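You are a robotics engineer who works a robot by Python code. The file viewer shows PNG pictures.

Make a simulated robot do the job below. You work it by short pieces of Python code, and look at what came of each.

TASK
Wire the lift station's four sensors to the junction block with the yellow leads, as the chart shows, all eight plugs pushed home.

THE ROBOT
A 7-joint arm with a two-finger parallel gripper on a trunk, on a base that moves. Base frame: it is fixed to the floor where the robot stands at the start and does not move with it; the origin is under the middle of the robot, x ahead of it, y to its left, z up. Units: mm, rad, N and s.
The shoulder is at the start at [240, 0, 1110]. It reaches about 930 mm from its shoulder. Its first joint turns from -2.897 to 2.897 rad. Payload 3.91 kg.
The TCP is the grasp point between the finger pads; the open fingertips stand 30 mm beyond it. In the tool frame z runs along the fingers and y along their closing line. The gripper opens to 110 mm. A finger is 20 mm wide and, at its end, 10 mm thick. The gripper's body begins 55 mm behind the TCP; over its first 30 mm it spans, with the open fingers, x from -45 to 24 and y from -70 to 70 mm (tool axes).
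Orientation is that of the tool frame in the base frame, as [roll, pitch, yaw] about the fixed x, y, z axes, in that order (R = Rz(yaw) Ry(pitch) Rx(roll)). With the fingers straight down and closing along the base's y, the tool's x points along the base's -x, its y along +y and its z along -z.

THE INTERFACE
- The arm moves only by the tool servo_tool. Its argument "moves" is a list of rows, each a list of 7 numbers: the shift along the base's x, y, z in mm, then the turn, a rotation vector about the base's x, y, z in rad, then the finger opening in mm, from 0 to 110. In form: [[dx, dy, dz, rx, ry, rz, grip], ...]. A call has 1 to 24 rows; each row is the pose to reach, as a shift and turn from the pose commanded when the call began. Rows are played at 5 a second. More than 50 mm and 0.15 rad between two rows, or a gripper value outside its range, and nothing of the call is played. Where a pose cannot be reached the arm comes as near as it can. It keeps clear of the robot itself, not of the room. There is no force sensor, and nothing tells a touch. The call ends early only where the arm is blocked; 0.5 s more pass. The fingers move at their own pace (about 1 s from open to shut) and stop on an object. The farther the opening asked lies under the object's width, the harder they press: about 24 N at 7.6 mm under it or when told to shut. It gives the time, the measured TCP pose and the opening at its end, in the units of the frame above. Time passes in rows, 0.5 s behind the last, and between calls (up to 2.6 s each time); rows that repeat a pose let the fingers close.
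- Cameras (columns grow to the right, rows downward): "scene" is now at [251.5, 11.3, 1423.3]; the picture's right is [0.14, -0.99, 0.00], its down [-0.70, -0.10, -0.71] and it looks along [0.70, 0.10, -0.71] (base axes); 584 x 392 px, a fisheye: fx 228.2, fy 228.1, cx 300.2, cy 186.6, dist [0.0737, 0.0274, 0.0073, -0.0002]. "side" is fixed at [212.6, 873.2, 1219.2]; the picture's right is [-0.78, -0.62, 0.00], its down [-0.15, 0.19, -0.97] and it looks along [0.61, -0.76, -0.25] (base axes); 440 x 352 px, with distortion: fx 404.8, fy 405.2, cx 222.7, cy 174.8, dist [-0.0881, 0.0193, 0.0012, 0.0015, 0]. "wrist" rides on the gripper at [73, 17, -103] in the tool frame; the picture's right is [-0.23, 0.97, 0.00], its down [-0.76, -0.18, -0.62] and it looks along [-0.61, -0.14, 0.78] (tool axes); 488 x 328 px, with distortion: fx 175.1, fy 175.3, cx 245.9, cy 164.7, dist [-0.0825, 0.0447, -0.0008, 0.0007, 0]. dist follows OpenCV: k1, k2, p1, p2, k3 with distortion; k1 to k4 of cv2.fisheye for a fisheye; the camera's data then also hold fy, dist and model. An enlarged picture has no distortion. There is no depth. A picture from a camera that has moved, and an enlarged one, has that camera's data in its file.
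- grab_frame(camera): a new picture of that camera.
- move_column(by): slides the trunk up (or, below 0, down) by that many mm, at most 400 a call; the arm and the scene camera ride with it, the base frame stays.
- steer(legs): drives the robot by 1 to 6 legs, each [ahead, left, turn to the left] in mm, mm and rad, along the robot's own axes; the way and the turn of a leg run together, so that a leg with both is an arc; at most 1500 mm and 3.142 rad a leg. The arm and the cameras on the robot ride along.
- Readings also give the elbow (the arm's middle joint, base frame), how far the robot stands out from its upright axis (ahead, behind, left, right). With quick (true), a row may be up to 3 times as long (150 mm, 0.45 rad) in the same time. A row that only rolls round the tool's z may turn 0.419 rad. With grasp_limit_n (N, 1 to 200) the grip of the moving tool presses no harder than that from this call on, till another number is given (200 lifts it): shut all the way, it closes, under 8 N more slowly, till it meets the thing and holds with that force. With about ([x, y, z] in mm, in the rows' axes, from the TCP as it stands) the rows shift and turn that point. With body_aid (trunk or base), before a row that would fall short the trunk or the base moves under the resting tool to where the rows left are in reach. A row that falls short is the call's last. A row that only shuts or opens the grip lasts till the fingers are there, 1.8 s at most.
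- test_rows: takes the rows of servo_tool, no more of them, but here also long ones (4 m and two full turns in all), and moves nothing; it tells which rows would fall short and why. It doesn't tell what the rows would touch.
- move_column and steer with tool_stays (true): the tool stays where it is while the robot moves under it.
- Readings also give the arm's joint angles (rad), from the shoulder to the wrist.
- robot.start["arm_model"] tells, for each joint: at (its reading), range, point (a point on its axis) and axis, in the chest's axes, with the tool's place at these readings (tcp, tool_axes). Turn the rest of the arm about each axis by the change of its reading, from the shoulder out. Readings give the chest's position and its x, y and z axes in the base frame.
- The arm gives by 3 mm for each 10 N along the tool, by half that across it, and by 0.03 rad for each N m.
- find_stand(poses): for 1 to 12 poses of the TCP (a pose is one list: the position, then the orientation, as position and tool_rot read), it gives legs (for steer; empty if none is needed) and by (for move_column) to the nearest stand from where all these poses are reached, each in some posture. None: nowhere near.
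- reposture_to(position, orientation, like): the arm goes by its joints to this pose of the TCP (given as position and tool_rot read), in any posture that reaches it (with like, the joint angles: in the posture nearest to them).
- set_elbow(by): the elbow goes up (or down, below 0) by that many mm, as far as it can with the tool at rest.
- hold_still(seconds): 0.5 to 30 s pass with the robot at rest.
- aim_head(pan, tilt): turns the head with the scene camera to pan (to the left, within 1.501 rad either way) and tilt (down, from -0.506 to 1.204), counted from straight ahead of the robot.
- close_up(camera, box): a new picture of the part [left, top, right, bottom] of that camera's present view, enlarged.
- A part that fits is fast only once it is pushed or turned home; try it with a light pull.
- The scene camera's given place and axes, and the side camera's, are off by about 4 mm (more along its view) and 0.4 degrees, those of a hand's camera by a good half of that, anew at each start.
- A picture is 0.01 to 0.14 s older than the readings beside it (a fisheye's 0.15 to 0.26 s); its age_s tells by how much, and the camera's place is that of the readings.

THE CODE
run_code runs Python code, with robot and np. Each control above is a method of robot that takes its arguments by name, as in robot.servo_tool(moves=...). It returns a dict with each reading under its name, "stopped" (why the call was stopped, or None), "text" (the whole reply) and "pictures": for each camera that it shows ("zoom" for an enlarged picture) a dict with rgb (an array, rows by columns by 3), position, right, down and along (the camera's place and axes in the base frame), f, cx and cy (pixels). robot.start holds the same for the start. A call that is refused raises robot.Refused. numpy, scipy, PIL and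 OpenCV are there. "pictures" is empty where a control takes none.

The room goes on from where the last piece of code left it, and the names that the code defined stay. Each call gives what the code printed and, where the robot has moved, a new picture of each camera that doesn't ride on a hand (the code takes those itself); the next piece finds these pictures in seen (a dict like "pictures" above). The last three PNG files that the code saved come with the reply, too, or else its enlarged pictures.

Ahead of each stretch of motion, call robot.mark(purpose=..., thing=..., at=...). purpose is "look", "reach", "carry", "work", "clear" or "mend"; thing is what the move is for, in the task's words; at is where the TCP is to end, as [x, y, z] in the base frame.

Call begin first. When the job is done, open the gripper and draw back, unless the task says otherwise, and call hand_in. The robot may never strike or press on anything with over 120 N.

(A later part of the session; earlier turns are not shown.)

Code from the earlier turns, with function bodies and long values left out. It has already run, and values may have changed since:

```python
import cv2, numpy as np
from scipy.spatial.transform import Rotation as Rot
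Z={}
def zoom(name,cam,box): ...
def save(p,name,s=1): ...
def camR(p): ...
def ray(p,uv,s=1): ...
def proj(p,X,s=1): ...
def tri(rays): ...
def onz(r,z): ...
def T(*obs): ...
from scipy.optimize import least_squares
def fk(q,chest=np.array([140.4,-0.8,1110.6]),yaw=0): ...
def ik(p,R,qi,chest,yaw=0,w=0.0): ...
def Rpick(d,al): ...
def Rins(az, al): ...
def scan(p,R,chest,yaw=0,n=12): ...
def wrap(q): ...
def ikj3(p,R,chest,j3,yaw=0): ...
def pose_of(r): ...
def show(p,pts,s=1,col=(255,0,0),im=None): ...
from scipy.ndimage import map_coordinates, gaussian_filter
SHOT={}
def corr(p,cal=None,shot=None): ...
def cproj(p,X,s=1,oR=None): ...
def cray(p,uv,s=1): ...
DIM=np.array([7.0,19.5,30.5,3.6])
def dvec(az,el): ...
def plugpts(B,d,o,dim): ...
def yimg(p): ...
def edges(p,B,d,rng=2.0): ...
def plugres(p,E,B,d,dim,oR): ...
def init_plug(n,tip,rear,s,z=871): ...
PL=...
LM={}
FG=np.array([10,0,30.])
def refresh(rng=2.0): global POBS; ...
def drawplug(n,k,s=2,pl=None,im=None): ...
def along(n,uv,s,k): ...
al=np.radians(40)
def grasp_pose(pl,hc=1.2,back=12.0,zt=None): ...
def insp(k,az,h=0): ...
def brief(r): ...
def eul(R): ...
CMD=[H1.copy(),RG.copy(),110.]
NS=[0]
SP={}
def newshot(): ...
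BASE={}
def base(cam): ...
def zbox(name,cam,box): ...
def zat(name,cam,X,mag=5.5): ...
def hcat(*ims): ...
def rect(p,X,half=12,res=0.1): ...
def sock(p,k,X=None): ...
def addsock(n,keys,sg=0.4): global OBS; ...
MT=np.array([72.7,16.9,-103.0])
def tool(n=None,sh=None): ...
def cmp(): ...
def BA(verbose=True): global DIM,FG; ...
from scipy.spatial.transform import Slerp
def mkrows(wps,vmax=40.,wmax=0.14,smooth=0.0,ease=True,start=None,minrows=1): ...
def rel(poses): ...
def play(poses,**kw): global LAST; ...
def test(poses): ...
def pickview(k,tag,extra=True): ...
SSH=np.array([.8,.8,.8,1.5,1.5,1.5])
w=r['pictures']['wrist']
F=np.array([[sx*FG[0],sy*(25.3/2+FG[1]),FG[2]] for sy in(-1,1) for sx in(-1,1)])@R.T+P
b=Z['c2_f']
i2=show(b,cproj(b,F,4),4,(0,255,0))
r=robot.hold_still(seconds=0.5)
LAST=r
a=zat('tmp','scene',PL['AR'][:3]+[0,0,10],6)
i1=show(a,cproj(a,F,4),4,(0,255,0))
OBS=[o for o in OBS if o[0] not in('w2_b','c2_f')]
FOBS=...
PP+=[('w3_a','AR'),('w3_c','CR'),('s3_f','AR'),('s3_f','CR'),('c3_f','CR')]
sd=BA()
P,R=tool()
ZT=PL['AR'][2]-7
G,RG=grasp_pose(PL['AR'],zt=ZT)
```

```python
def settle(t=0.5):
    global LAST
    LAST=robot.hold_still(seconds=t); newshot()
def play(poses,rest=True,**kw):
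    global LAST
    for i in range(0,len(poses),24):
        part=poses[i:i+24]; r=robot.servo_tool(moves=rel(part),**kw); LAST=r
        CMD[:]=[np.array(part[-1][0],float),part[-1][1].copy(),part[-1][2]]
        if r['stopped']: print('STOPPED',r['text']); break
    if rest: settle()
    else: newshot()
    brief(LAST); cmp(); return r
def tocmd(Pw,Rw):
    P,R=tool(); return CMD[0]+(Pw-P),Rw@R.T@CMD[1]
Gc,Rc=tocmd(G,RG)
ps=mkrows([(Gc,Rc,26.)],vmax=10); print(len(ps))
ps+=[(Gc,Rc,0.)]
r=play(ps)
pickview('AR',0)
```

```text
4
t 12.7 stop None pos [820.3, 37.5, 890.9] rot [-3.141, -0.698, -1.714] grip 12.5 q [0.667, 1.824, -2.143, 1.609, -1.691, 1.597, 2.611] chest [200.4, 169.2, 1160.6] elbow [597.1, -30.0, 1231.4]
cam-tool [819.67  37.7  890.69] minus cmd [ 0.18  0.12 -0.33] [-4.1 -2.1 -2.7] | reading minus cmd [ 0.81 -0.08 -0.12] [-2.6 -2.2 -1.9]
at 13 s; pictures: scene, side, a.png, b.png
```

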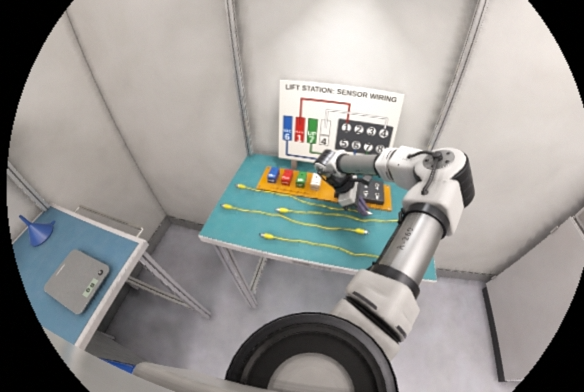

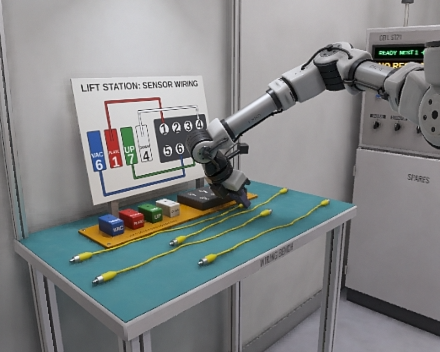

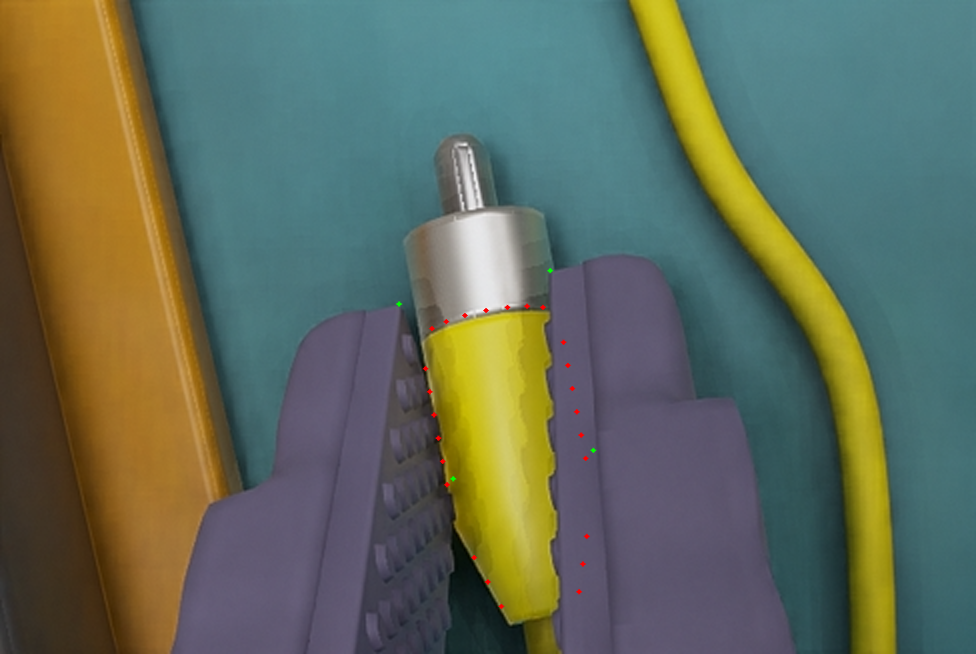

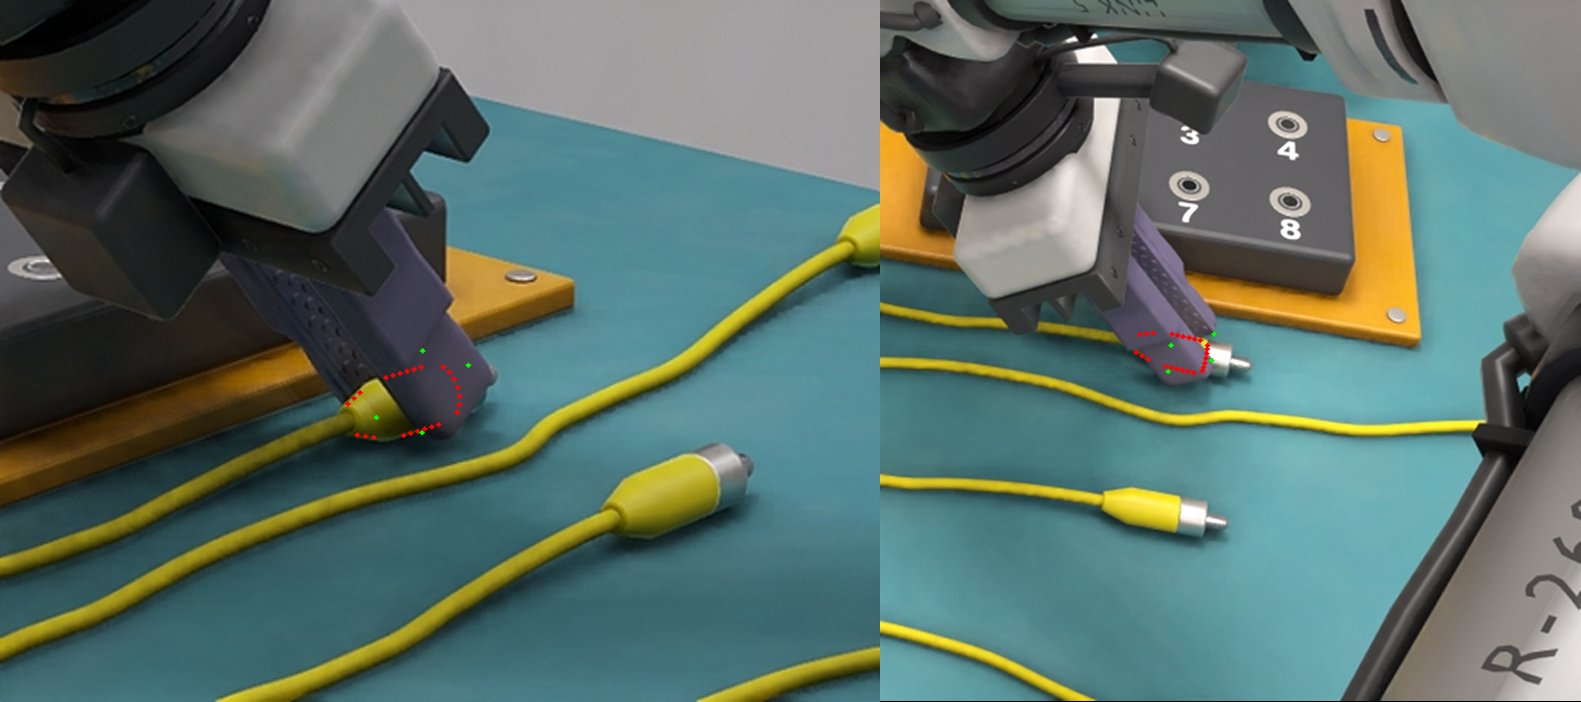

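```python
def fitshot(cam,obs,pobs=()):
    """obs: (picture name, landmark); refines this shot's camera pose on known sockets"""
    key=cam+str(NS[0]); O=[]
    for it in range(2):
        O=[(n,k,sock(Z[n],k)) for n,k in obs]; O=[o for o in O if o[2][2]<0.45]
        E=[(n,k,edges(Z[n],PL[k][:3],dvec(*PL[k][3:]),2.5 if it==0 else 1.2)) for n,k in pobs]
        def f(x):
            sh={key:x}; r=[(cproj(Z[n],LM[k],1,corr(Z[n],None,sh))[0]-s[0])/0.4 for n,k,s in O]
            r+=[plugres(Z[n],e,PL[k][:3],dvec(*PL[k][3:]),DIM,corr(Z[n],None,sh))/1.5 for n,k,e in E]
            return np.concatenate(r+[x/SSH])
        s=least_squares(f,SHOT.get(key,np.zeros(6)),loss='soft_l1',f_scale=2); SHOT[key]=s.x
    print('shot',key,s.x,'used',[o[1] for o in O],'res',np.abs(s.fun[:-6]).max().round(2) if len(s.fun)>6 else None)
n=NS[0]
zat('w4_b','wrist',(LM['4']+LM['7'])/2,3); zat('w4_c','wrist',PL['CR'][:3],4.5)
fitshot('wrist',[('w4_b',k) for k in '3478'],[('w4_c','CR')]); cmp()
P,R=tool(); Bt=R.T@(PL['AR'][:3]-P); dt=R.T@dvec(*PL['AR'][3:]); print('in hand',Bt,dt, 'ideal d',np.cos(al),np.sin(al))
HAND=[np.array([Bt[0],0,Bt[2]]),np.array([np.cos(al),0,np.sin(al)])]
LP=19.5
def tip_t(): return HAND[0]+HAND[1]*LP
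def hover(k,az,h):
    R=Rins(np.radians(az),al); d=R@HAND[1]; ax=np.cross(d,[0,0,-1.]); R=Rot.from_rotvec(ax).as_matrix()@R
    return LM[k]+[0,0,h]-R@tip_t(),R
def slerp(Ra,Rb,t): return Slerp([0,1],Rot.from_matrix([Ra,Rb]))(t).as_matrix()
def carry_rows(k,az,h=6,lift=45,top=28,via=None):
    Ph,Rh=hover(k,az,h); t0=CMD[0]+CMD[1]@tip_t(); t1=Ph+Rh@tip_t()
    pts=[(t0+[0,0,lift*0.55],0.03),(t0*0.9+t1*0.1,0.3),(t0*0.3+t1*0.7,0.85),(t1+[0,0,top*0.6],1.0)]
    pts[1][0][2]=max(t0[2]+lift,t1[2]+top*0.5); pts[2][0][2]=t1[2]+top
    if via is not None: pts=via(pts)
    W=[]
    for t,u in pts:
        R=slerp(CMD[1],Rh,u); W.append((t-R@tip_t(),R,0.))
    return mkrows(W+[(Ph,Rh,0.)],vmax=28,wmax=0.135,smooth=0.7)
def showrows(ps):
    prev=CMD
    for p,R,g in ps:
        print((p+R@tip_t()).round(),'cam',(p+R@MT).round(),'step',round(np.linalg.norm(p-prev[0]),1),round(Rot.from_matrix(R@prev[1].T).magnitude(),3),round(g)); prev=(p,R)
ps=carry_rows('1',45); showrows(ps); test(ps)
```

```text
shot wrist4 [-1.03 -0.3   0.73  0.01  1.34  0.6 ] used ['3', '4', '7', '8'] res 0.61
cam-tool [820.8   37.   890.14] minus cmd [ 1.31 -0.58 -0.88] [-4.6 -3.3 -2.1] | reading minus cmd [ 0.81 -0.08 -0.12] [-2.6 -2.2 -1.9]
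in hand [ 2.89  0.96 33.72] [ 0.76 -0.01  0.65] ideal d 0.766044443118978 0.6427876096865393
[814.  -5. 878.] cam [ 803.   46. 1029.] step 12.5 0.036 0
[815.  -4. 892.] cam [ 800.   36. 1047.] step 17.9 0.089 0
[818.  -2. 900.] cam [ 796.   23. 1057.] step 12.1 0.118 0
[822.   2. 906.] cam [ 793.   11. 1063.] step 10.6 0.125 0
[828.   6. 911.] cam [ 790.   -0. 1066.] step 9.5 0.126 0
[836.  13. 913.] cam [ 789.   -8. 1064.] step 8.9 0.126 0
[846.  22. 914.] cam [ 790.  -14. 1059.] step 9.6 0.126 0
[856.  30. 915.] cam [ 791.  -18. 1053.] step 9.7 0.126 0
[867.  39. 916.] cam [ 793.  -21. 1045.] step 9.7 0.126 0
[878.  48. 919.] cam [ 795.  -22. 1036.] step 9.7 0.126 0
[889.  57. 922.] cam [ 797.  -22. 1026.] step 9.8 0.126 0
[902.  66. 924.] cam [ 801.  -19. 1015.] step 10.9 0.126 0
[917.  79. 922.] cam [809. -11. 998.] step 15.6 0.124 0
[934.  92. 915.] cam [819.  -1. 977.] step 19.0 0.108 0
[941.  98. 905.] cam [824.   4. 960.] step 13.6 0.049 0
[944. 100. 899.] cam [826.   6. 953.] step 6.1 0.015 0
every row is in reach
at 13 s; pictures: scene, side, 075_zoom.png, 076_zoom.png
```

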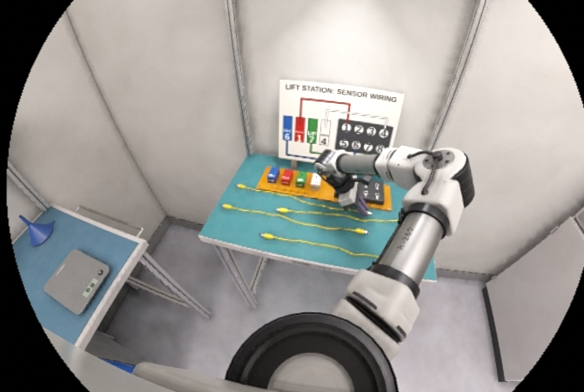

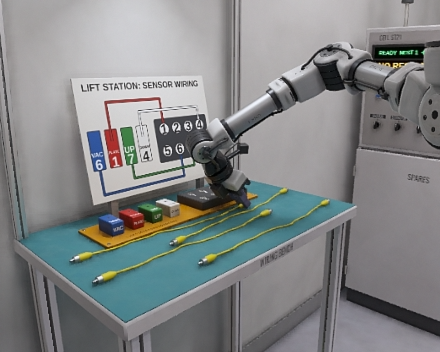

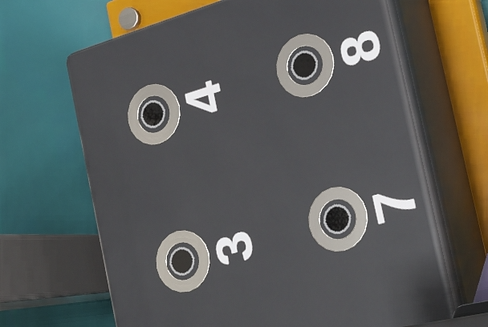

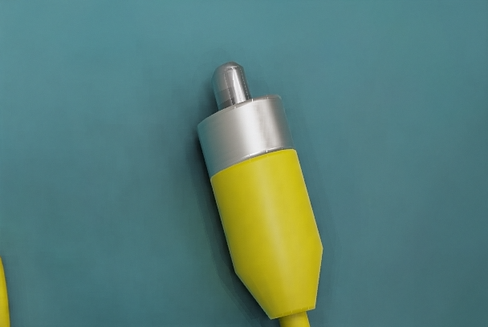

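```python
ps=carry_rows('1',45,h=7)
robot.mark(purpose='carry',thing='plug of the rear yellow lead to junction block socket 1',at=hover('1',45,-9)[0].round(1).tolist())
r=play(ps)
def model_pts(B,d,o):
    v=o-B; e1=v-(v@d)*d; e1/=np.linalg.norm(e1); e2=np.cross(d,e1)
    P=[B+d*LP]
    for sg in(-1,1):
        P+=[B+d*s+sg*e2*6.9 for s in(-17.7,0,5,10.3)]+[B+d*s+sg*e2*2.6 for s in(13,16.5)]
    P+=[B+d*10.3+6.9*e1,B+6.9*e1]
    return np.array(P)
def insview(k,cams=('wrist','side','scene'),B=None,d=None,dz=12):
    P,R=tool(); B=P+R@HAND[0] if B is None else B; d=R@HAND[1] if d is None else d; ims=[]; n=NS[0]
    for cam in cams:
        nm={'wrist':'w','side':'s','scene':'c'}[cam]+'%d_i'%n
        p=Z[nm] if nm in Z else zat(nm,cam,LM[k]+[0,0,dz],6)
        c=cproj(p,LM[k]+[0,0,dz])[0]; s={'wrist':2.5,'side':5,'scene':5}[cam]; hw=(240,330)
        x0=c[0]*s-hw[0]; y0=c[1]*s-hw[1]; x0=round(x0); y0=round(y0); p['crop']=(x0,y0,s)
        big=cv2.resize(p['rgb'],None,fx=s,fy=s,interpolation=cv2.INTER_CUBIC); big=np.pad(big,((700,700),(700,700),(0,0)))
        im=np.ascontiguousarray(big[y0+700:y0+700+2*hw[1],x0+700:x0+700+2*hw[0]])
        show(p,cproj(p,model_pts(B,d,corr(p)[0]),s)-[x0,y0],im=im); show(p,cproj(p,LM[k],s)-[x0,y0],col=(0,255,0),im=im); ims.append(im)
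    save(hcat(*ims),'a.png')
insview('1'); save(base('wrist'),'b.png',2); save(zbox('tmp','side',[60,140,300,300]),'c.png',2)
```

```text
t 16.9 stop None pos [925.6, 82.4, 941.9] rot [-3.141, 0.874, -2.355] grip 12.5 q [1.166, 1.372, -1.597, 1.574, -1.349, 0.75, 2.58] chest [201.2, 168.4, 1161.8] elbow [471.6, -141.6, 1090.6]
cam-tool [926.05  81.45 941.55] minus cmd [-0.61 -1.24 -2.1 ] [-1.1 -1.5  0.7] | reading minus cmd [-1.05 -0.29 -1.75] [ 0.7 -1.2  0.7]
at 17 s; pictures: scene, side, a.png, b.png, c.png
```

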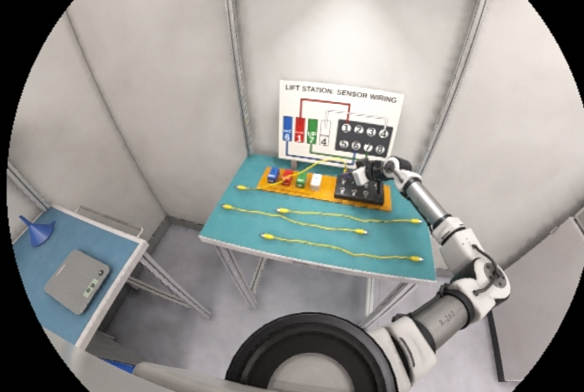

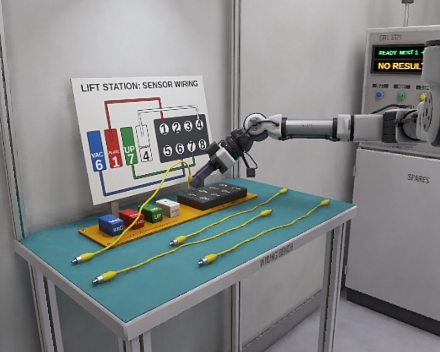

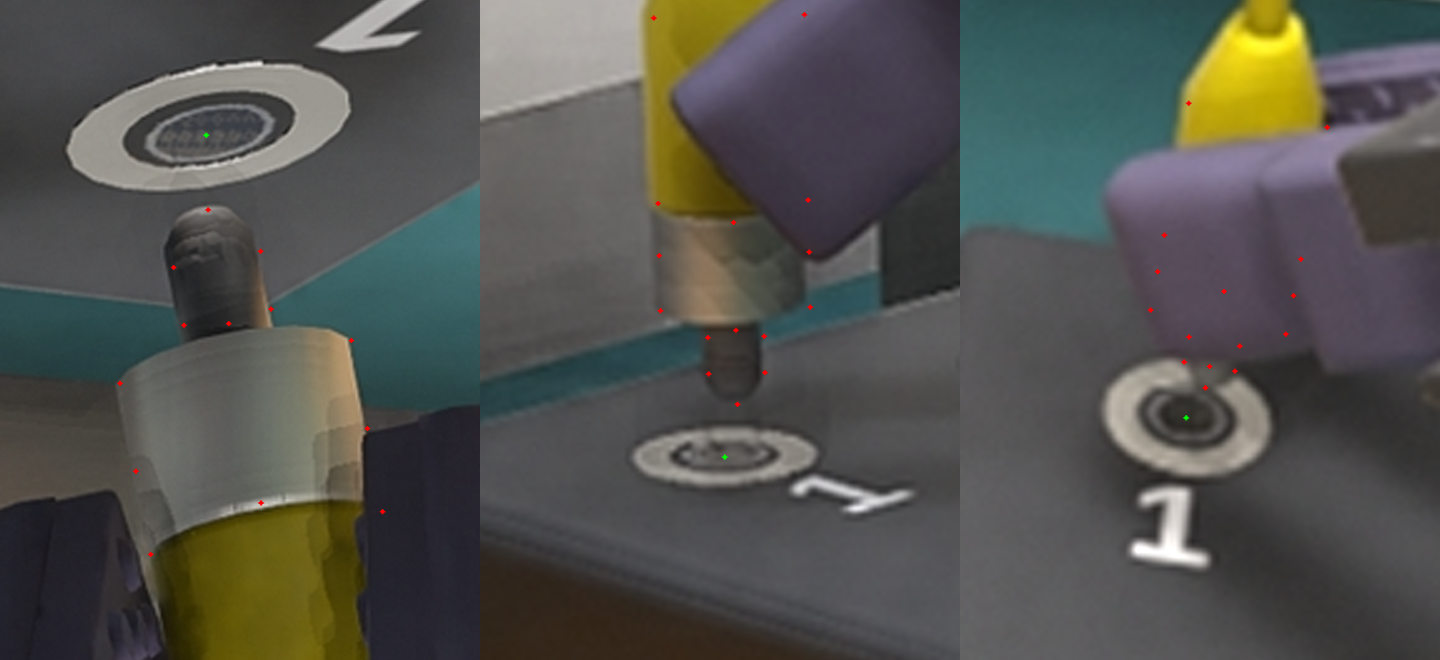

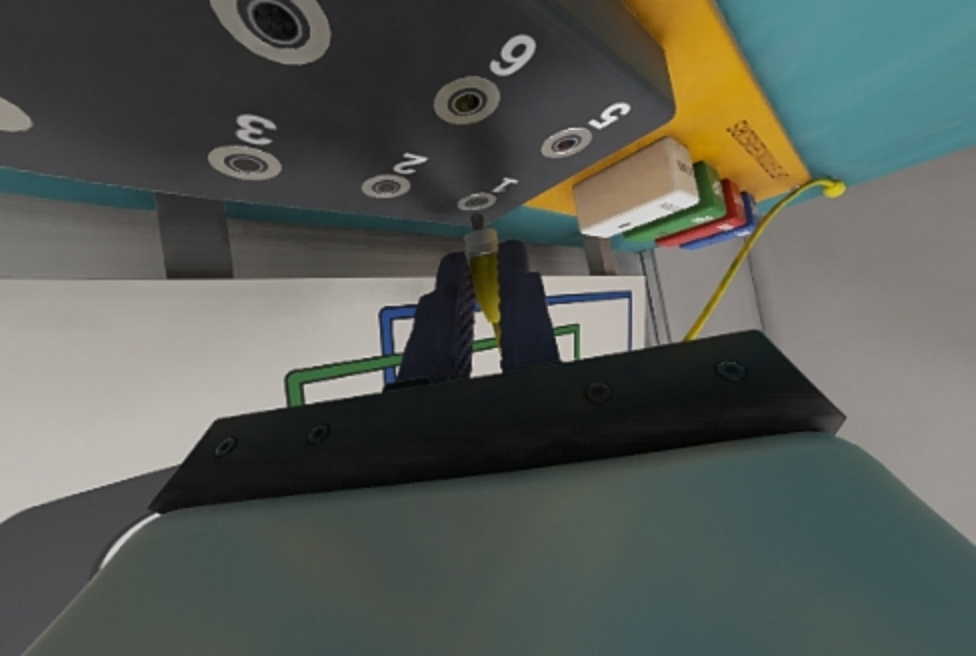

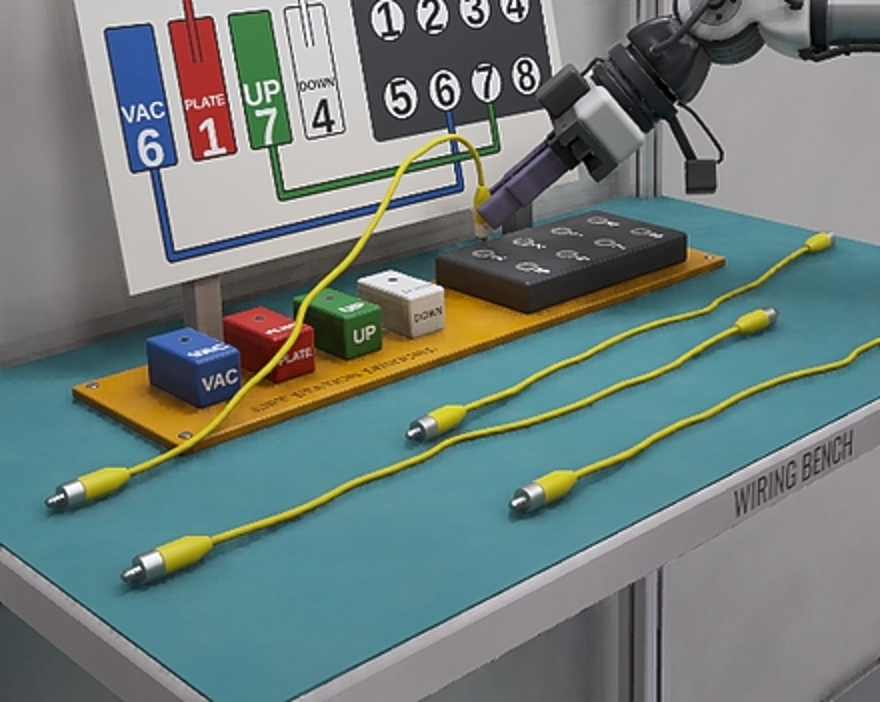

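```python
MD=np.array([6.85,10.2,2.7,19.7]) # collar radius, collar length, pin radius, tip
def metalpts(B,d,o,md=None):
    rc,lc,rp,lp=MD if md is None else md
    v=o-B; e1=v-(v@d)*d; D=np.linalg.norm(e1); e1/=D; e2=np.cross(d,e1); P=[];Q=[]
    for sg in(-1,1):
        for r,ss in((rc,[-16,-13,-10,-7,-4,-1.5,1.5,3,4.5,6,7.5,8.7]),(rp,[13.5,14.5,15.5,16.5])):
            c=r/D; n=c*e1+sg*np.sqrt(1-c*c)*e2
            for s in ss: P.append(B+d*s+r*n); Q.append(B+d*s+(r+1)*n)
    for s,ths in((0,np.linspace(-.8,.8,7)),(lc,[-1.0,-.8,-.6,.6,.8,1.0])):
        for th in ths: a=B+d*s+rc*(np.cos(th)*e1+np.sin(th)*e2); P.append(a); Q.append(a+d)
    c=B+d*(lp-rp); w=(o-c)/np.linalg.norm(o-c); f1=d-(d@w)*w; f1/=np.linalg.norm(f1)
    for th in np.linspace(-.9,.9,5): n=np.cos(th)*f1+np.sin(th)*e2; P.append(c+rp*n); Q.append(c+(rp+1)*n)
    return np.array(P),np.array(Q)
def hidden(P,o,pose,g):
    Pt,R=pose; a=(P-Pt)@R; b=(o-Pt)@R; u=b-a; u/=np.linalg.norm(u,axis=1)[:,None]; h=np.zeros(len(P),bool)
    for t in np.arange(0,90,0.7):
        q=a+u*t; h|=(np.abs(q[:,0])<11)&(np.abs(q[:,1])>g/2-0.6)&(np.abs(q[:,1])<g/2+np.where(q[:,2]<3,16.5,12))&(q[:,2]<31)&(q[:,2]>-60)
    return h
def medges(p,B,d,rng,held=True):
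    o,R=corr(p); P,Q=metalpts(B,d,o); u=cproj(p,P); uq=cproj(p,Q); sc=p['f']/((B-o)@R[2])
    if 'G' not in p: p['G']=gaussian_filter(p['rgb'].astype(float),(0.6,0.6,0))
    hid=hidden(P,o,tool(p['n']),SP[p['n']][2]) if held else np.zeros(len(P),bool); out=[]; H,W=p['rgb'].shape[:2]
    for i in np.where(~hid)[0]:
        n=uq[i]-u[i]; n/=np.linalg.norm(n); tg=np.array([-n[1],n[0]])
        ts=np.arange(-rng*sc-1.5,rng*sc+1.5,0.2); pts=u[i]+ts[:,None]*n
        if pts.min()<2 or pts[:,0].max()>W-3 or pts[:,1].max()>H-3: continue
        ws=(-0.25*sc,0,0.25*sc) if i<32 else (0,)
        c=np.mean([[map_coordinates(p['G'][...,ch],[pts[:,1]+w*tg[1],pts[:,0]+w*tg[0]],order=1) for ch in range(3)] for w in ws],0)
        g=gaussian_filter(np.linalg.norm(np.gradient(c,axis=1),axis=0),2)*5; gw=g*np.exp(-0.5*(ts/(rng*sc))**2); j=np.argmax(gw)
        if j<3 or j>len(ts)-4 or g[j]<4: continue
        out.append((i,*(u[i]+ts[j]*n),*n))
    return np.array(out).reshape(-1,5)
def fithand(names,fitdim=False,rngs=(1.2,0.7,0.45),prior=(1.0,0.04)):
    global MD
    P,R=tool(); H0=[h.copy() for h in HAND]; x=np.r_[np.zeros(5),MD]
    e=np.cross([0,1,0],H0[1]); e/=np.linalg.norm(e)
    def un(x):
        Bt=H0[0]+x[:3]; dt=H0[1]+x[3]*e+x[4]*np.array([0,1,0]); return Bt,dt/np.linalg.norm(dt)
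    for rng in rngs:
        Bt,dt=un(x); E={n:medges(Z[n],P+R@Bt,R@dt,rng) for n in names}; oR={n:corr(Z[n]) for n in names}; MD0=MD.copy()
        def f(x):
            Bt,dt=un(x); r=[]
            for n in names:
                if len(E[n])==0: continue
                Pm,_=metalpts(P+R@Bt,R@dt,oR[n][0],x[5:]); u=cproj(Z[n],Pm[E[n][:,0].astype(int)],oR=oR[n]); r.append(((u-E[n][:,1:3])*E[n][:,3:5]).sum(1)/0.5)
            return np.concatenate(r+[x[:3]/prior[0],x[3:5]/[prior[1],0.02],(x[5:]-MD0)/(0.3 if fitdim else 0.001)])
        s=least_squares(f,x,loss='cauchy',f_scale=1.5,x_scale='jac'); x=s.x
        if fitdim: MD=x[5:].copy()
    HAND[:]=un(x); sd=np.sqrt(np.diag(np.linalg.pinv(s.jac.T@s.jac)))
    print('hand',HAND[0],HAND[1].round(3).tolist(),'change',x[:3],(x[3:5]*1000).round(),'sd',sd[:3],(sd[3:5]*1000).round(),'n',[len(E[n]) for n in names],'med',np.median(np.abs(s.fun[:-9])).round(2),'MD',MD)
    return E
def model_pts(B,d,o): return metalpts(B,d,o)[0]
def report(k):
    P,R=tool(); t=P+R@tip_t(); d=R@HAND[1]; print('tip minus socket',t-LM[k],'axis',d.round(3).tolist()); return t,d
n=NS[0]
zat('w5_b','wrist',(LM['6']+LM['2'])/2,2.5); zat('s5_b','side',LM['6'],6)
fitshot('wrist',[('w5_b',k) for k in '2356']+[('w5_i','1')]); cmp()
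for nm in('w5_i','s5_i','c5_i'): print(nm,sock(Z[nm],'1')[1]-LM['1'])
E=fithand(['w5_i','s5_i'],True); LP=MD[3]; report('1'); insview('1')
```

```text
shot wrist5 [-0.17  0.1   0.68 -0.13  0.35 -0.37] used ['2', '3', '5', '6', '1'] res 0.92
cam-tool [926.73  81.68 941.57] minus cmd [ 0.07 -1.01 -2.08] [-1.  -1.1  0.4] | reading minus cmd [-1.05 -0.29 -1.75] [ 0.7 -1.2  0.7]
w5_i [0.06 0.05 0.  ]
s5_i [ 0.28 -0.16  0.  ]
c5_i [-0.08  0.    0.  ]
hand [ 2.74 -0.1  33.54] [0.775, -0.012, 0.632] change [-0.15 -0.1  -0.18] [ 14. -12.] sd [0.03 0.05 0.07] [4. 4.] n [29, 35] med 0.21 MD [ 6.95 10.09  2.66 19.71]
tip minus socket [ 0.12 -1.51  4.94] axis [-0.001, -0.019, -1.0]
at 17 s; pictures: a.png
```

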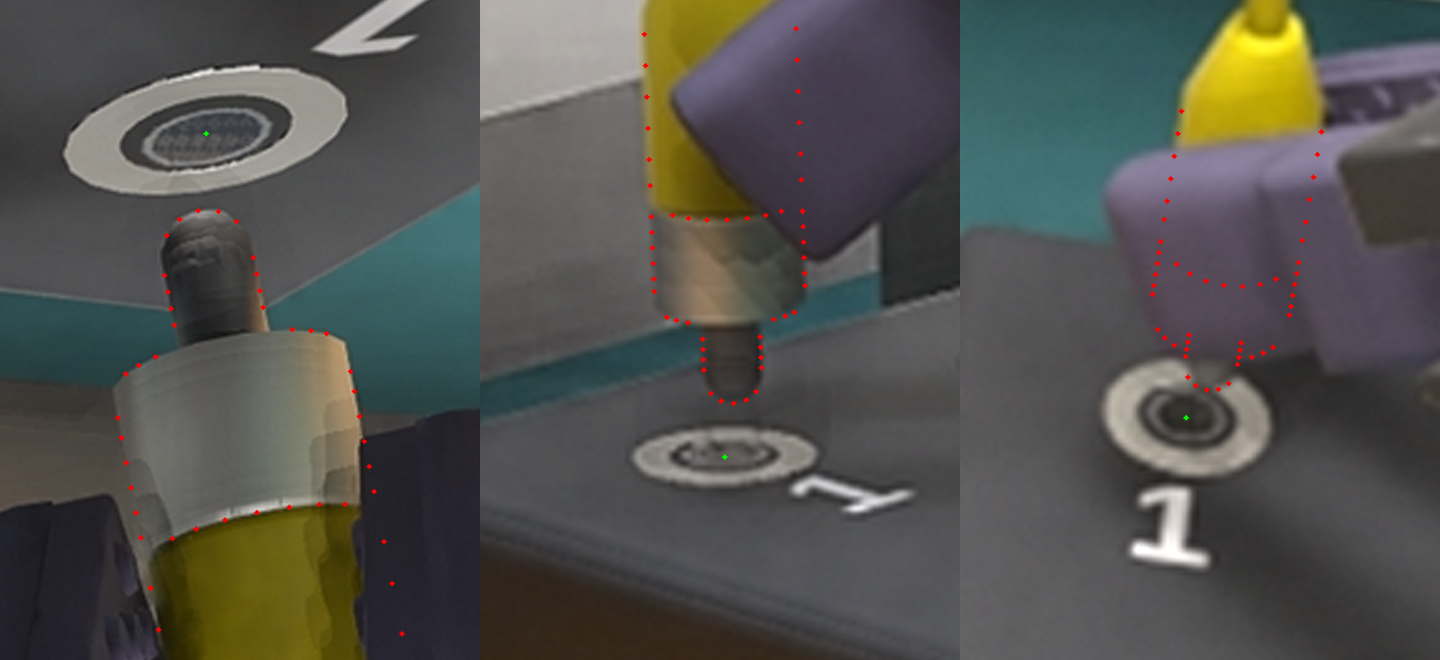

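```python
def aim(k,h,fixtilt=True):
    """commanded pose that puts the tip h above the socket, plug upright"""
    P,R=tool(); d=R@HAND[1]; Rw=Rot.from_rotvec(np.cross(d,[0,0,-1.])).as_matrix()@R if fixtilt else R
    return tocmd(LM[k]+[0,0,h]-Rw@tip_t(),Rw)
def measure(k,others,cams=('wrist','side'),mag=2.5,own=True,rngs=(1.2,0.7,0.45)):
    n=NS[0]; ob=[]
    zat('w%d_i'%n,'wrist',LM[k]+[0,0,12],6)
    if own: ob.append(('w%d_i'%n,k))
    for j in others: zat('w%d_%s'%(n,j),'wrist',LM[j],4); ob.append(('w%d_%s'%(n,j),j))
    fitshot('wrist',ob); cmp()
    names=[]
    for cam in cams:
        nm={'wrist':'w','side':'s','scene':'c'}[cam]+'%d_i'%n
        if nm not in Z: zat(nm,cam,LM[k]+[0,0,12],6)
        names.append(nm)
    fithand(names,rngs=rngs); out=report(k); insview(k); return out
Pc,Rc=aim('1',0.8)
r=play(mkrows([(Pc,Rc,0.)],vmax=4))
measure('1','2356',own=False)
```

```text
t 18.6 stop None pos [926.2, 83.7, 938.9] rot [3.122, 0.885, -2.371] grip 12.5 q [1.162, 1.36, -1.593, 1.566, -1.337, 0.75, 2.567] chest [201.2, 168.4, 1161.8] elbow [471.7, -141.5, 1085.7]
cam-tool [925.75  83.83 937.77] minus cmd [-0.75  0.47 -1.4 ] [-2.6  0.7  1.7] | reading minus cmd [-0.31  0.34 -0.27] [-1.9  0.5  0.3]
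shot wrist6 [-1.56  1.16  0.72  0.74  0.96 -0.56] used ['2', '3', '5', '6'] res 0.67
cam-tool [927.48  82.77 938.67] minus cmd [ 0.98 -0.59 -0.5 ] [-1.9  0.6  0.6] | reading minus cmd [-0.31  0.34 -0.27] [-1.9  0.5  0.3]
hand [ 2.82 -0.1  33.75] [0.779, -0.009, 0.627] change [ 0.08 -0.01  0.21] [6. 3.] sd [0.03 0.05 0.06] [4. 4.] n [28, 36] med 0.3 MD [ 6.95 10.09  2.66 19.71]
tip minus socket [0.78 0.42 2.15] axis [-0.008, -0.003, -1.0]
at 19 s; pictures: scene, side, a.png
```

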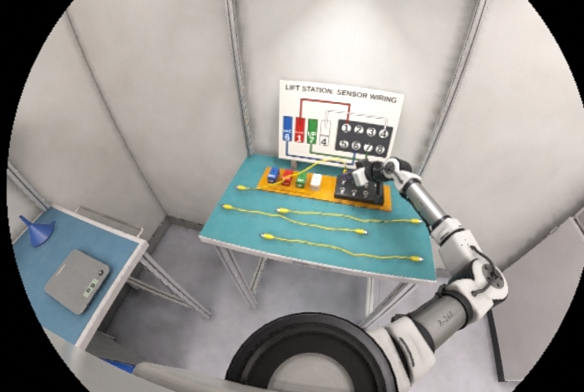

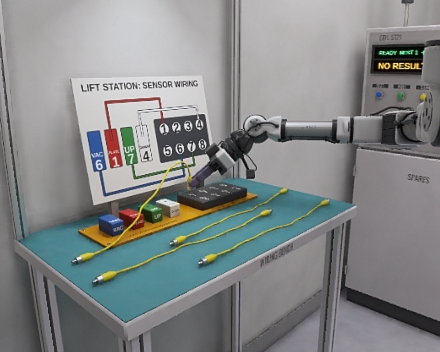

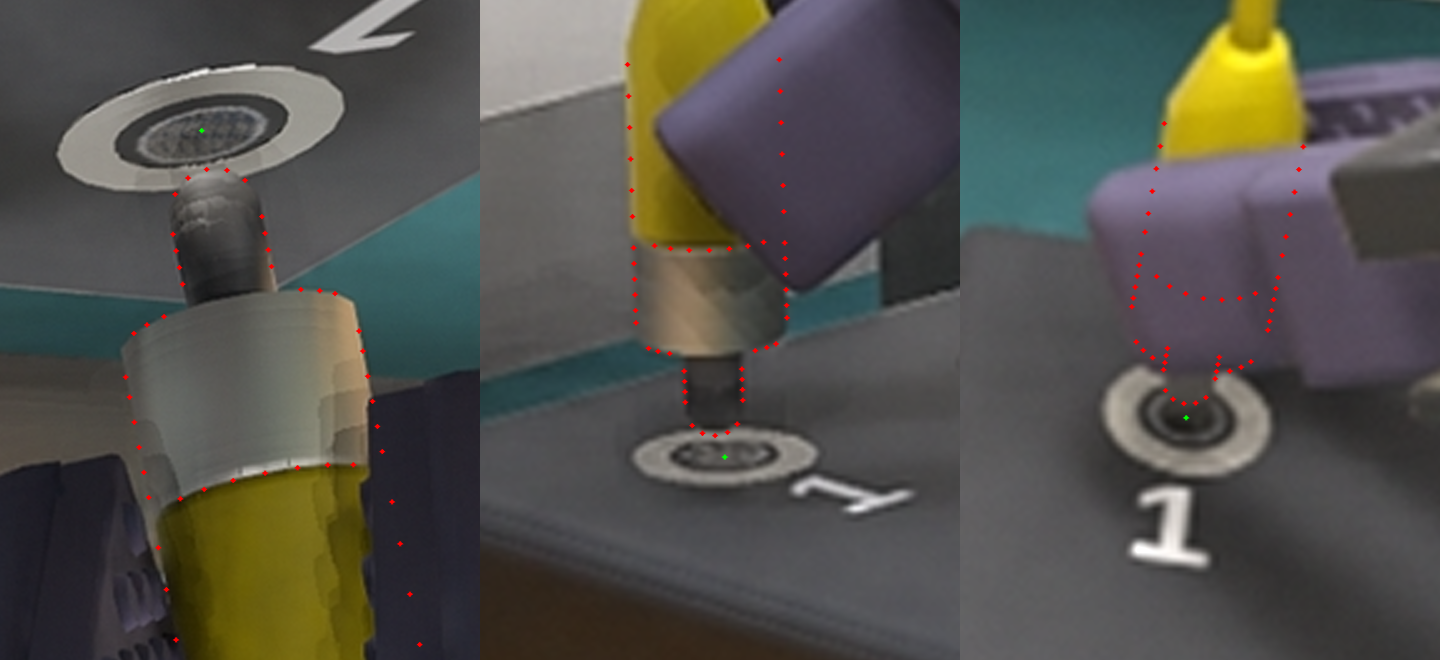

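```python
robot.mark(purpose='work',thing='push the plug home in junction block socket 1',at=hover('1',45,-9.5)[0].round(1).tolist())
Pc,Rc=aim('1',0.0,fixtilt=False)
ps=[(Pc+[0,0,z],Rc,0.) for z in(1.2,-1,-3.5,-6,-8.5,-10.5,-12,-12.5)]
r=play(ps)
measure('1','2356',own=False)
```

```text
t 20.8 stop None pos [925.8, 82.1, 931.5] rot [3.127, 0.899, -2.37] grip 12.2 q [1.169, 1.337, -1.602, 1.564, -1.342, 0.733, 2.548] chest [199.0, 168.1, 1162.1] elbow [470.7, -138.8, 1076.9]
cam-tool [925.21  82.63 929.47] minus cmd [-0.52 -0.31  4.94] [  3.3 -10.6  -1.7] | reading minus cmd [ 0.07 -0.84  6.98] [  5.6 -11.7  -2.6]
shot wrist7 [-1.    0.78  0.49  1.17  0.53 -0.63] used ['2', '3', '5', '6'] res 0.95
cam-tool [926.35  81.96 930.17] minus cmd [ 0.62 -0.98  5.65] [  4.4 -11.1  -2.5] | reading minus cmd [ 0.07 -0.84  6.98] [  5.6 -11.7  -2.6]
hand [ 2.46 -0.03 33.53] [0.782, -0.001, 0.624] change [-0.36  0.08 -0.22] [4. 8.] sd [0.03 0.06 0.06] [5. 5.] n [24, 34] med 0.37 MD [ 6.95 10.09  2.66 19.71]
tip minus socket [ 0.02 -0.03 -5.62] axis [-0.005, 0.006, -1.0]
at 21 s; pictures: scene, side, a.png
```

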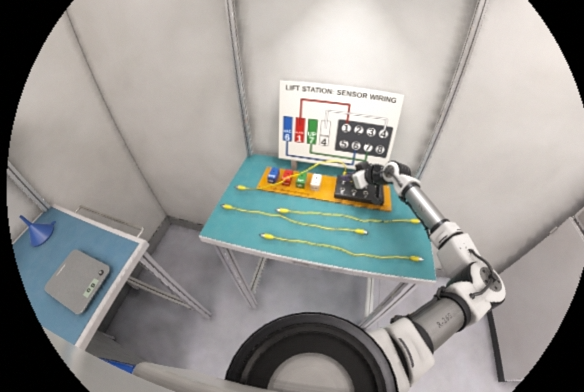

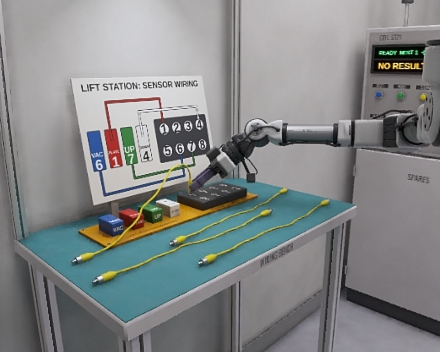

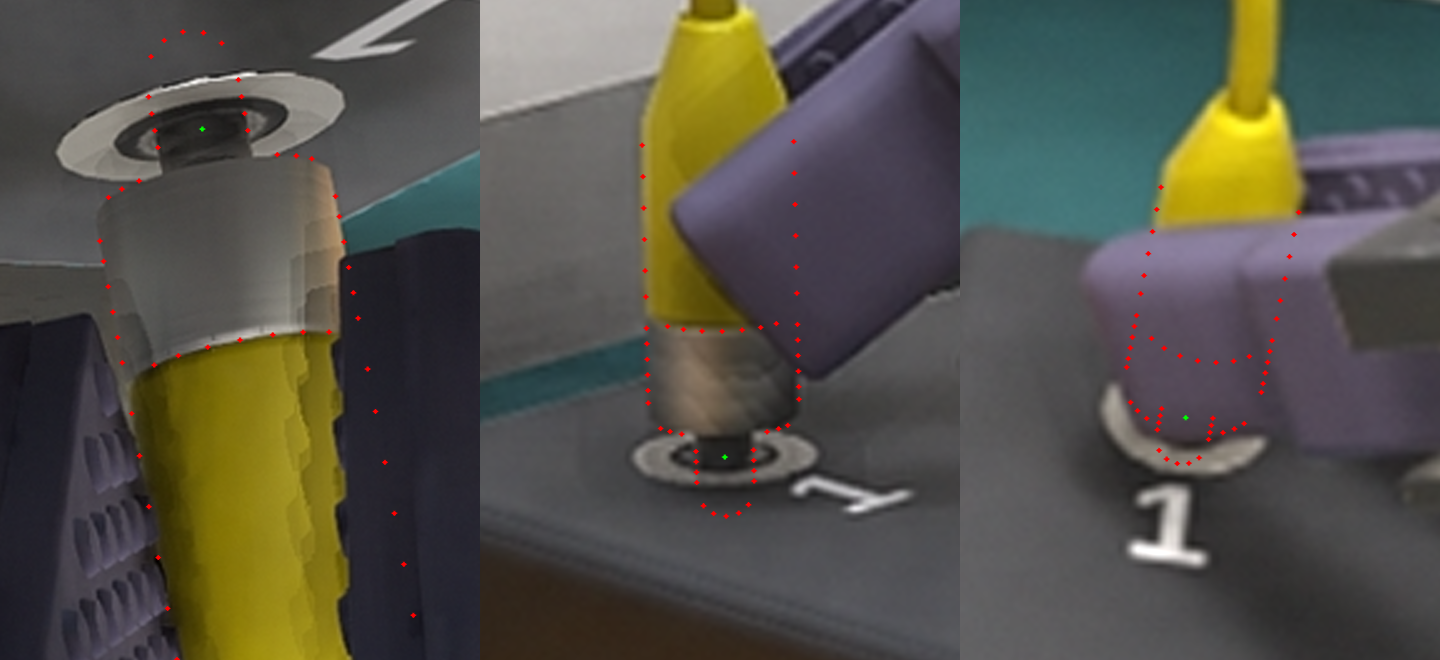

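```python
Pc=CMD[0].copy(); Rc=CMD[1].copy()
r=play([(Pc+[0,0,z],Rc,0.) for z in(-1.3,-2.5,-3.5)])
P,R=tool()
measure('1','2356',own=False,rngs=(1.5,0.8,0.45))
```

```text
t 22.1 stop None pos [925.7, 82.3, 927.0] rot [3.127, 0.898, -2.368] grip 12.2 q [1.169, 1.333, -1.607, 1.56, -1.346, 0.731, 2.545] chest [199.2, 168.1, 1162.0] elbow [469.2, -139.9, 1076.9]
cam-tool [925.9   81.96 925.29] minus cmd [ 0.18 -0.99  4.27] [  1.5 -10.2  -0.3] | reading minus cmd [-0.03 -0.64  5.98] [  4.9 -11.   -0.6]
shot wrist8 [-0.01  0.64  0.41  0.94  0.7  -1.52] used ['2', '3', '5', '6'] res 0.94
cam-tool [926.38  82.03 926.02] minus cmd [ 0.65 -0.91  4.99] [  3.2 -10.   -1.2] | reading minus cmd [-0.03 -0.64  5.98] [  4.9 -11.   -0.6]
hand [ 2.47 -0.14 33.52] [0.782, 0.007, 0.623] change [ 0.01 -0.12 -0.01] [0. 8.] sd [0.06 0.08 0.07] [ 7. 10.] n [16, 22] med 0.42 MD [ 6.95 10.09  2.66 19.71]
tip minus socket [-0.06  0.01 -9.82] axis [-0.012, 0.01, -1.0]
at 22 s; pictures: scene, side, a.png
```

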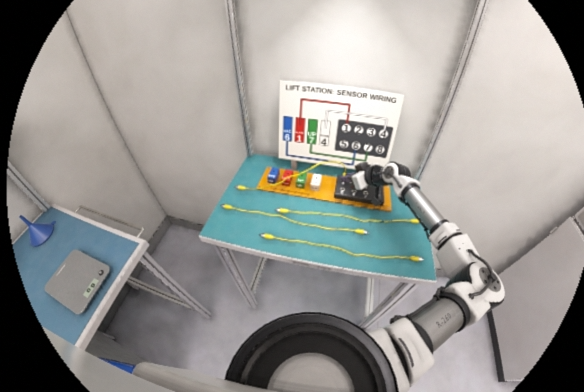

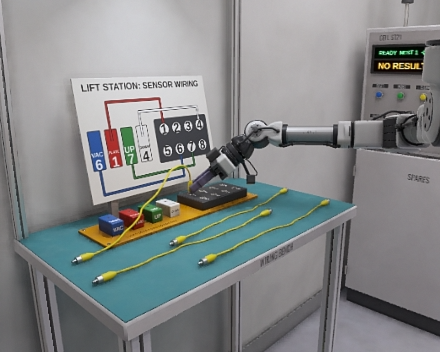

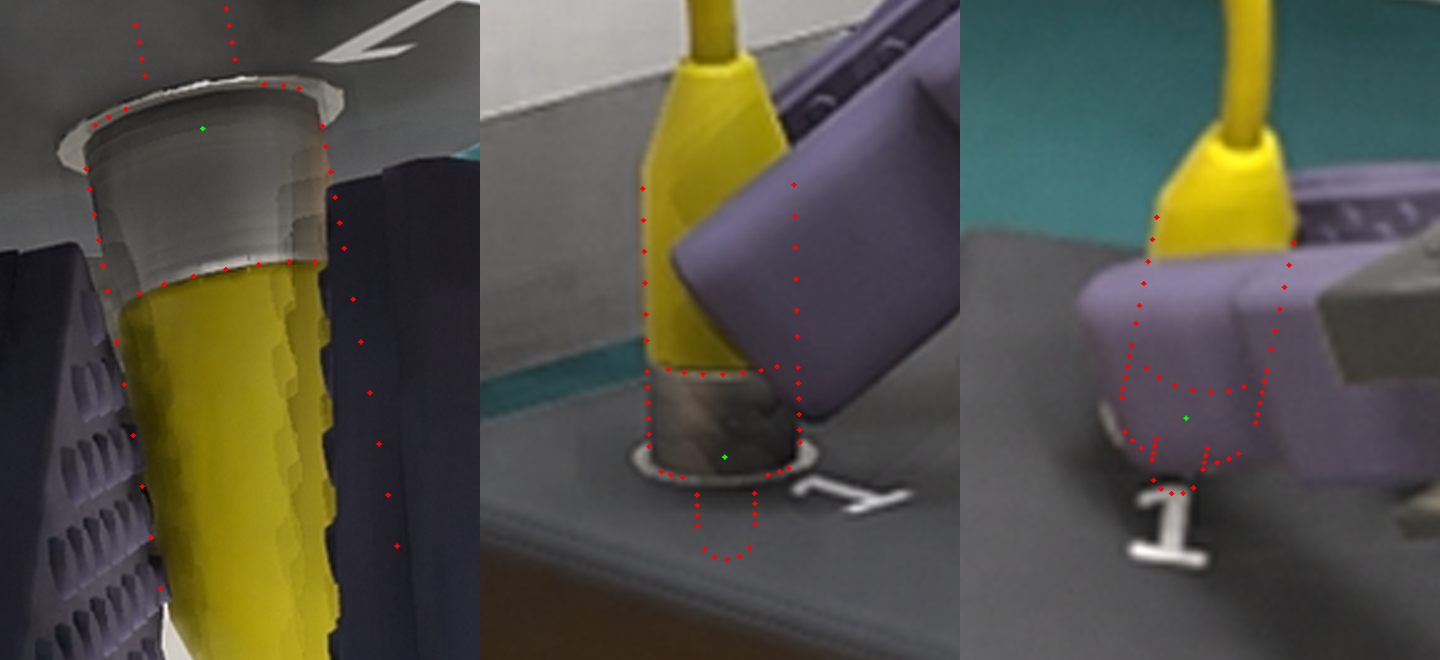

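```python
def cmdtip(k): return CMD[0]+CMD[1]@tip_t()-LM[k]
print('commanded tip',cmdtip('1'))
robot.mark(purpose='work',thing='light pull on the plug in socket 1',at=(CMD[0]+[0,0,7.5]).round(1).tolist())
Pc=CMD[0].copy(); Rc=CMD[1].copy()
r=play([(Pc+[0,0,z],Rc,0.) for z in(3,5.8,7.5)])
print('commanded tip',cmdtip('1'))
measure('1','2356',own=False,rngs=(1.5,0.8,0.45))
```

```text
commanded tip [ -1.15   0.81 -15.04]
t 23.4 stop None pos [925.9, 82.6, 927.3] rot [3.13, 0.888, -2.368] grip 12.2 q [1.168, 1.344, -1.611, 1.564, -1.349, 0.733, 2.557] chest [200.2, 169.5, 1161.6] elbow [471.9, -140.2, 1078.2]
cam-tool [925.39  83.06 925.35] minus cmd [-0.34  0.12 -3.17] [-5.9  0.3 -2.6] | reading minus cmd [ 0.17 -0.34 -1.22] [-3.4 -5.1 -2.9]
commanded tip [-1.15  0.81 -7.54]
shot wrist9 [-1.12  0.95  0.55  1.64 -0.02  0.22] used ['2', '3', '5', '6'] res 1.14
cam-tool [926.65  82.35 926.27] minus cmd [ 0.92 -0.59 -2.25] [-5.1 -1.1 -2.9] | reading minus cmd [ 0.17 -0.34 -1.22] [-3.4 -5.1 -2.9]
hand [ 2.3  -0.15 33.47] [0.769, -0.003, 0.64] change [-0.16 -0.   -0.05] [-21.  -9.] sd [0.05 0.06 0.07] [7. 6.] n [16, 22] med 0.43 MD [ 6.95 10.09  2.66 19.71]
tip minus socket [ 0.33  0.16 -9.71] axis [0.001, 0.01, -1.0]
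at 23 s; pictures: scene, side, a.png
```

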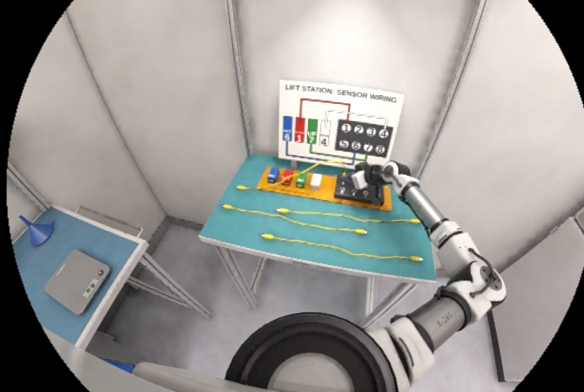

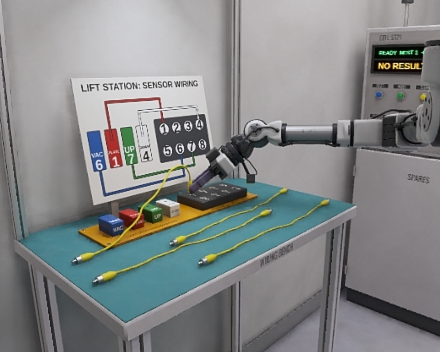

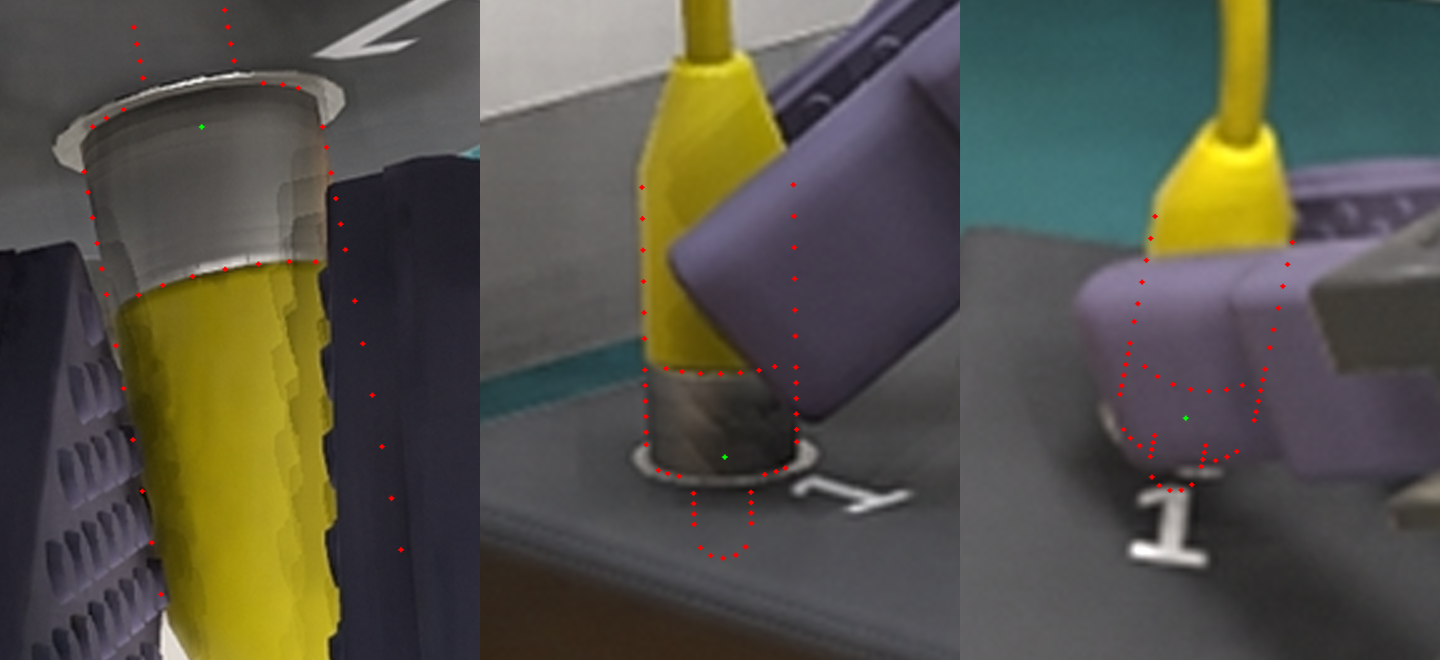

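```python
from scipy.ndimage import distance_transform_edt
def ymask(p):
    a=cv2.cvtColor(p['rgb'],cv2.COLOR_RGB2HSV).astype(int)
    return (a[...,0]>=24)&(a[...,0]<=34)&(a[...,1]>110)&(a[...,2]>90)
def overview(save_=True):
    n=NS[0]; s=zbox('s%d_o'%n,'side',[60,130,300,322]); c=zat('c%d_o'%n,'scene',[850,200,900],2.9)
    if save_: save(s,'a.png',2.2); save(c,'b.png',1.6)
    return s,c
s,c=overview()
def epi(pa,uv,sa,pb,zr=(860,1060)):
    """3D points on the ray through uv of pa that are yellow in pb"""
    o,d=cray(pa,uv,sa); t=np.linspace((zr[1]-o[2])/d[2],(zr[0]-o[2])/d[2],900); X=o+t[:,None]*d; u=cproj(pb,X); m=ymask(pb)
    hit=map_coordinates(m.astype(float),[u[:,1],u[:,0]],order=1)>0.5; out=[]; i=0
    while i<len(hit):
        if hit[i]:
            j=i
            while j<len(hit) and hit[j]: j+=1
            out.append(X[i:j].mean(0).round().tolist()); i=j
        else: i+=1
    return out
m=ymask(c)
for u in range(120,420,14):
    vs=np.where(m[:,u])[0]
    if len(vs):
        g=np.split(vs,np.where(np.diff(vs)>1)[0]+1)[0]; print(u,g.mean(),epi(c,(u,g.mean()),1,s))
```

```text
120 262.5 [[731.0, 329.0, 1035.0], [858.0, 375.0, 904.0], [886.0, 385.0, 875.0]]
134 257.5 [[741.0, 320.0, 1033.0], [882.0, 367.0, 888.0]]
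148 254.0 [[750.0, 311.0, 1030.0], [893.0, 354.0, 885.0]]
162 250.5 [[759.0, 301.0, 1026.0], [904.0, 341.0, 882.0]]
176 244.5 [[769.0, 292.0, 1025.0], [898.0, 323.0, 899.0], [905.0, 325.0, 892.0], [933.0, 332.0, 865.0]]
190 232.0 [[784.0, 282.0, 1027.0], [870.0, 301.0, 946.0], [885.0, 304.0, 932.0], [897.0, 307.0, 921.0]]
204 227.0 [[795.0, 272.0, 1024.0], [894.0, 291.0, 933.0]]
218 223.5 [[805.0, 261.0, 1020.0], [909.0, 279.0, 925.0]]
232 217.5 [[817.0, 251.0, 1018.0], [915.0, 264.0, 931.0]]
246 213.0 [[830.0, 240.0, 1014.0], [898.0, 248.0, 953.0], [915.0, 250.0, 939.0], [930.0, 251.0, 925.0], [932.0, 252.0, 923.0], [950.0, 254.0, 908.0]]
260 206.0 [[845.0, 229.0, 1011.0], [905.0, 234.0, 959.0], [915.0, 235.0, 950.0]]
274 197.5 [[864.0, 218.0, 1006.0], [914.0, 221.0, 964.0]]
288 189.5 [[889.0, 206.0, 997.0], [920.0, 208.0, 971.0]]
302 183.0 [[918.0, 194.0, 983.0]]
316 179.5 [[933.0, 180.0, 977.0]]
330 178.0 [[929.0, 166.0, 983.0], [965.0, 166.0, 956.0]]
344 176.5 [[934.0, 152.0, 983.0], [987.0, 150.0, 942.0]]
358 177.5 [[936.0, 138.0, 982.0], [1016.0, 133.0, 919.0]]
372 180.5 [[941.0, 123.0, 976.0], [1071.0, 112.0, 874.0]]
386 191.5 [[945.0, 107.0, 960.0]]
400 363.5 [[798.0, 80.0, 863.0]]
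414 367.5 [[795.0, 66.0, 862.0]]
at 23 s; pictures: a.png, b.png
```

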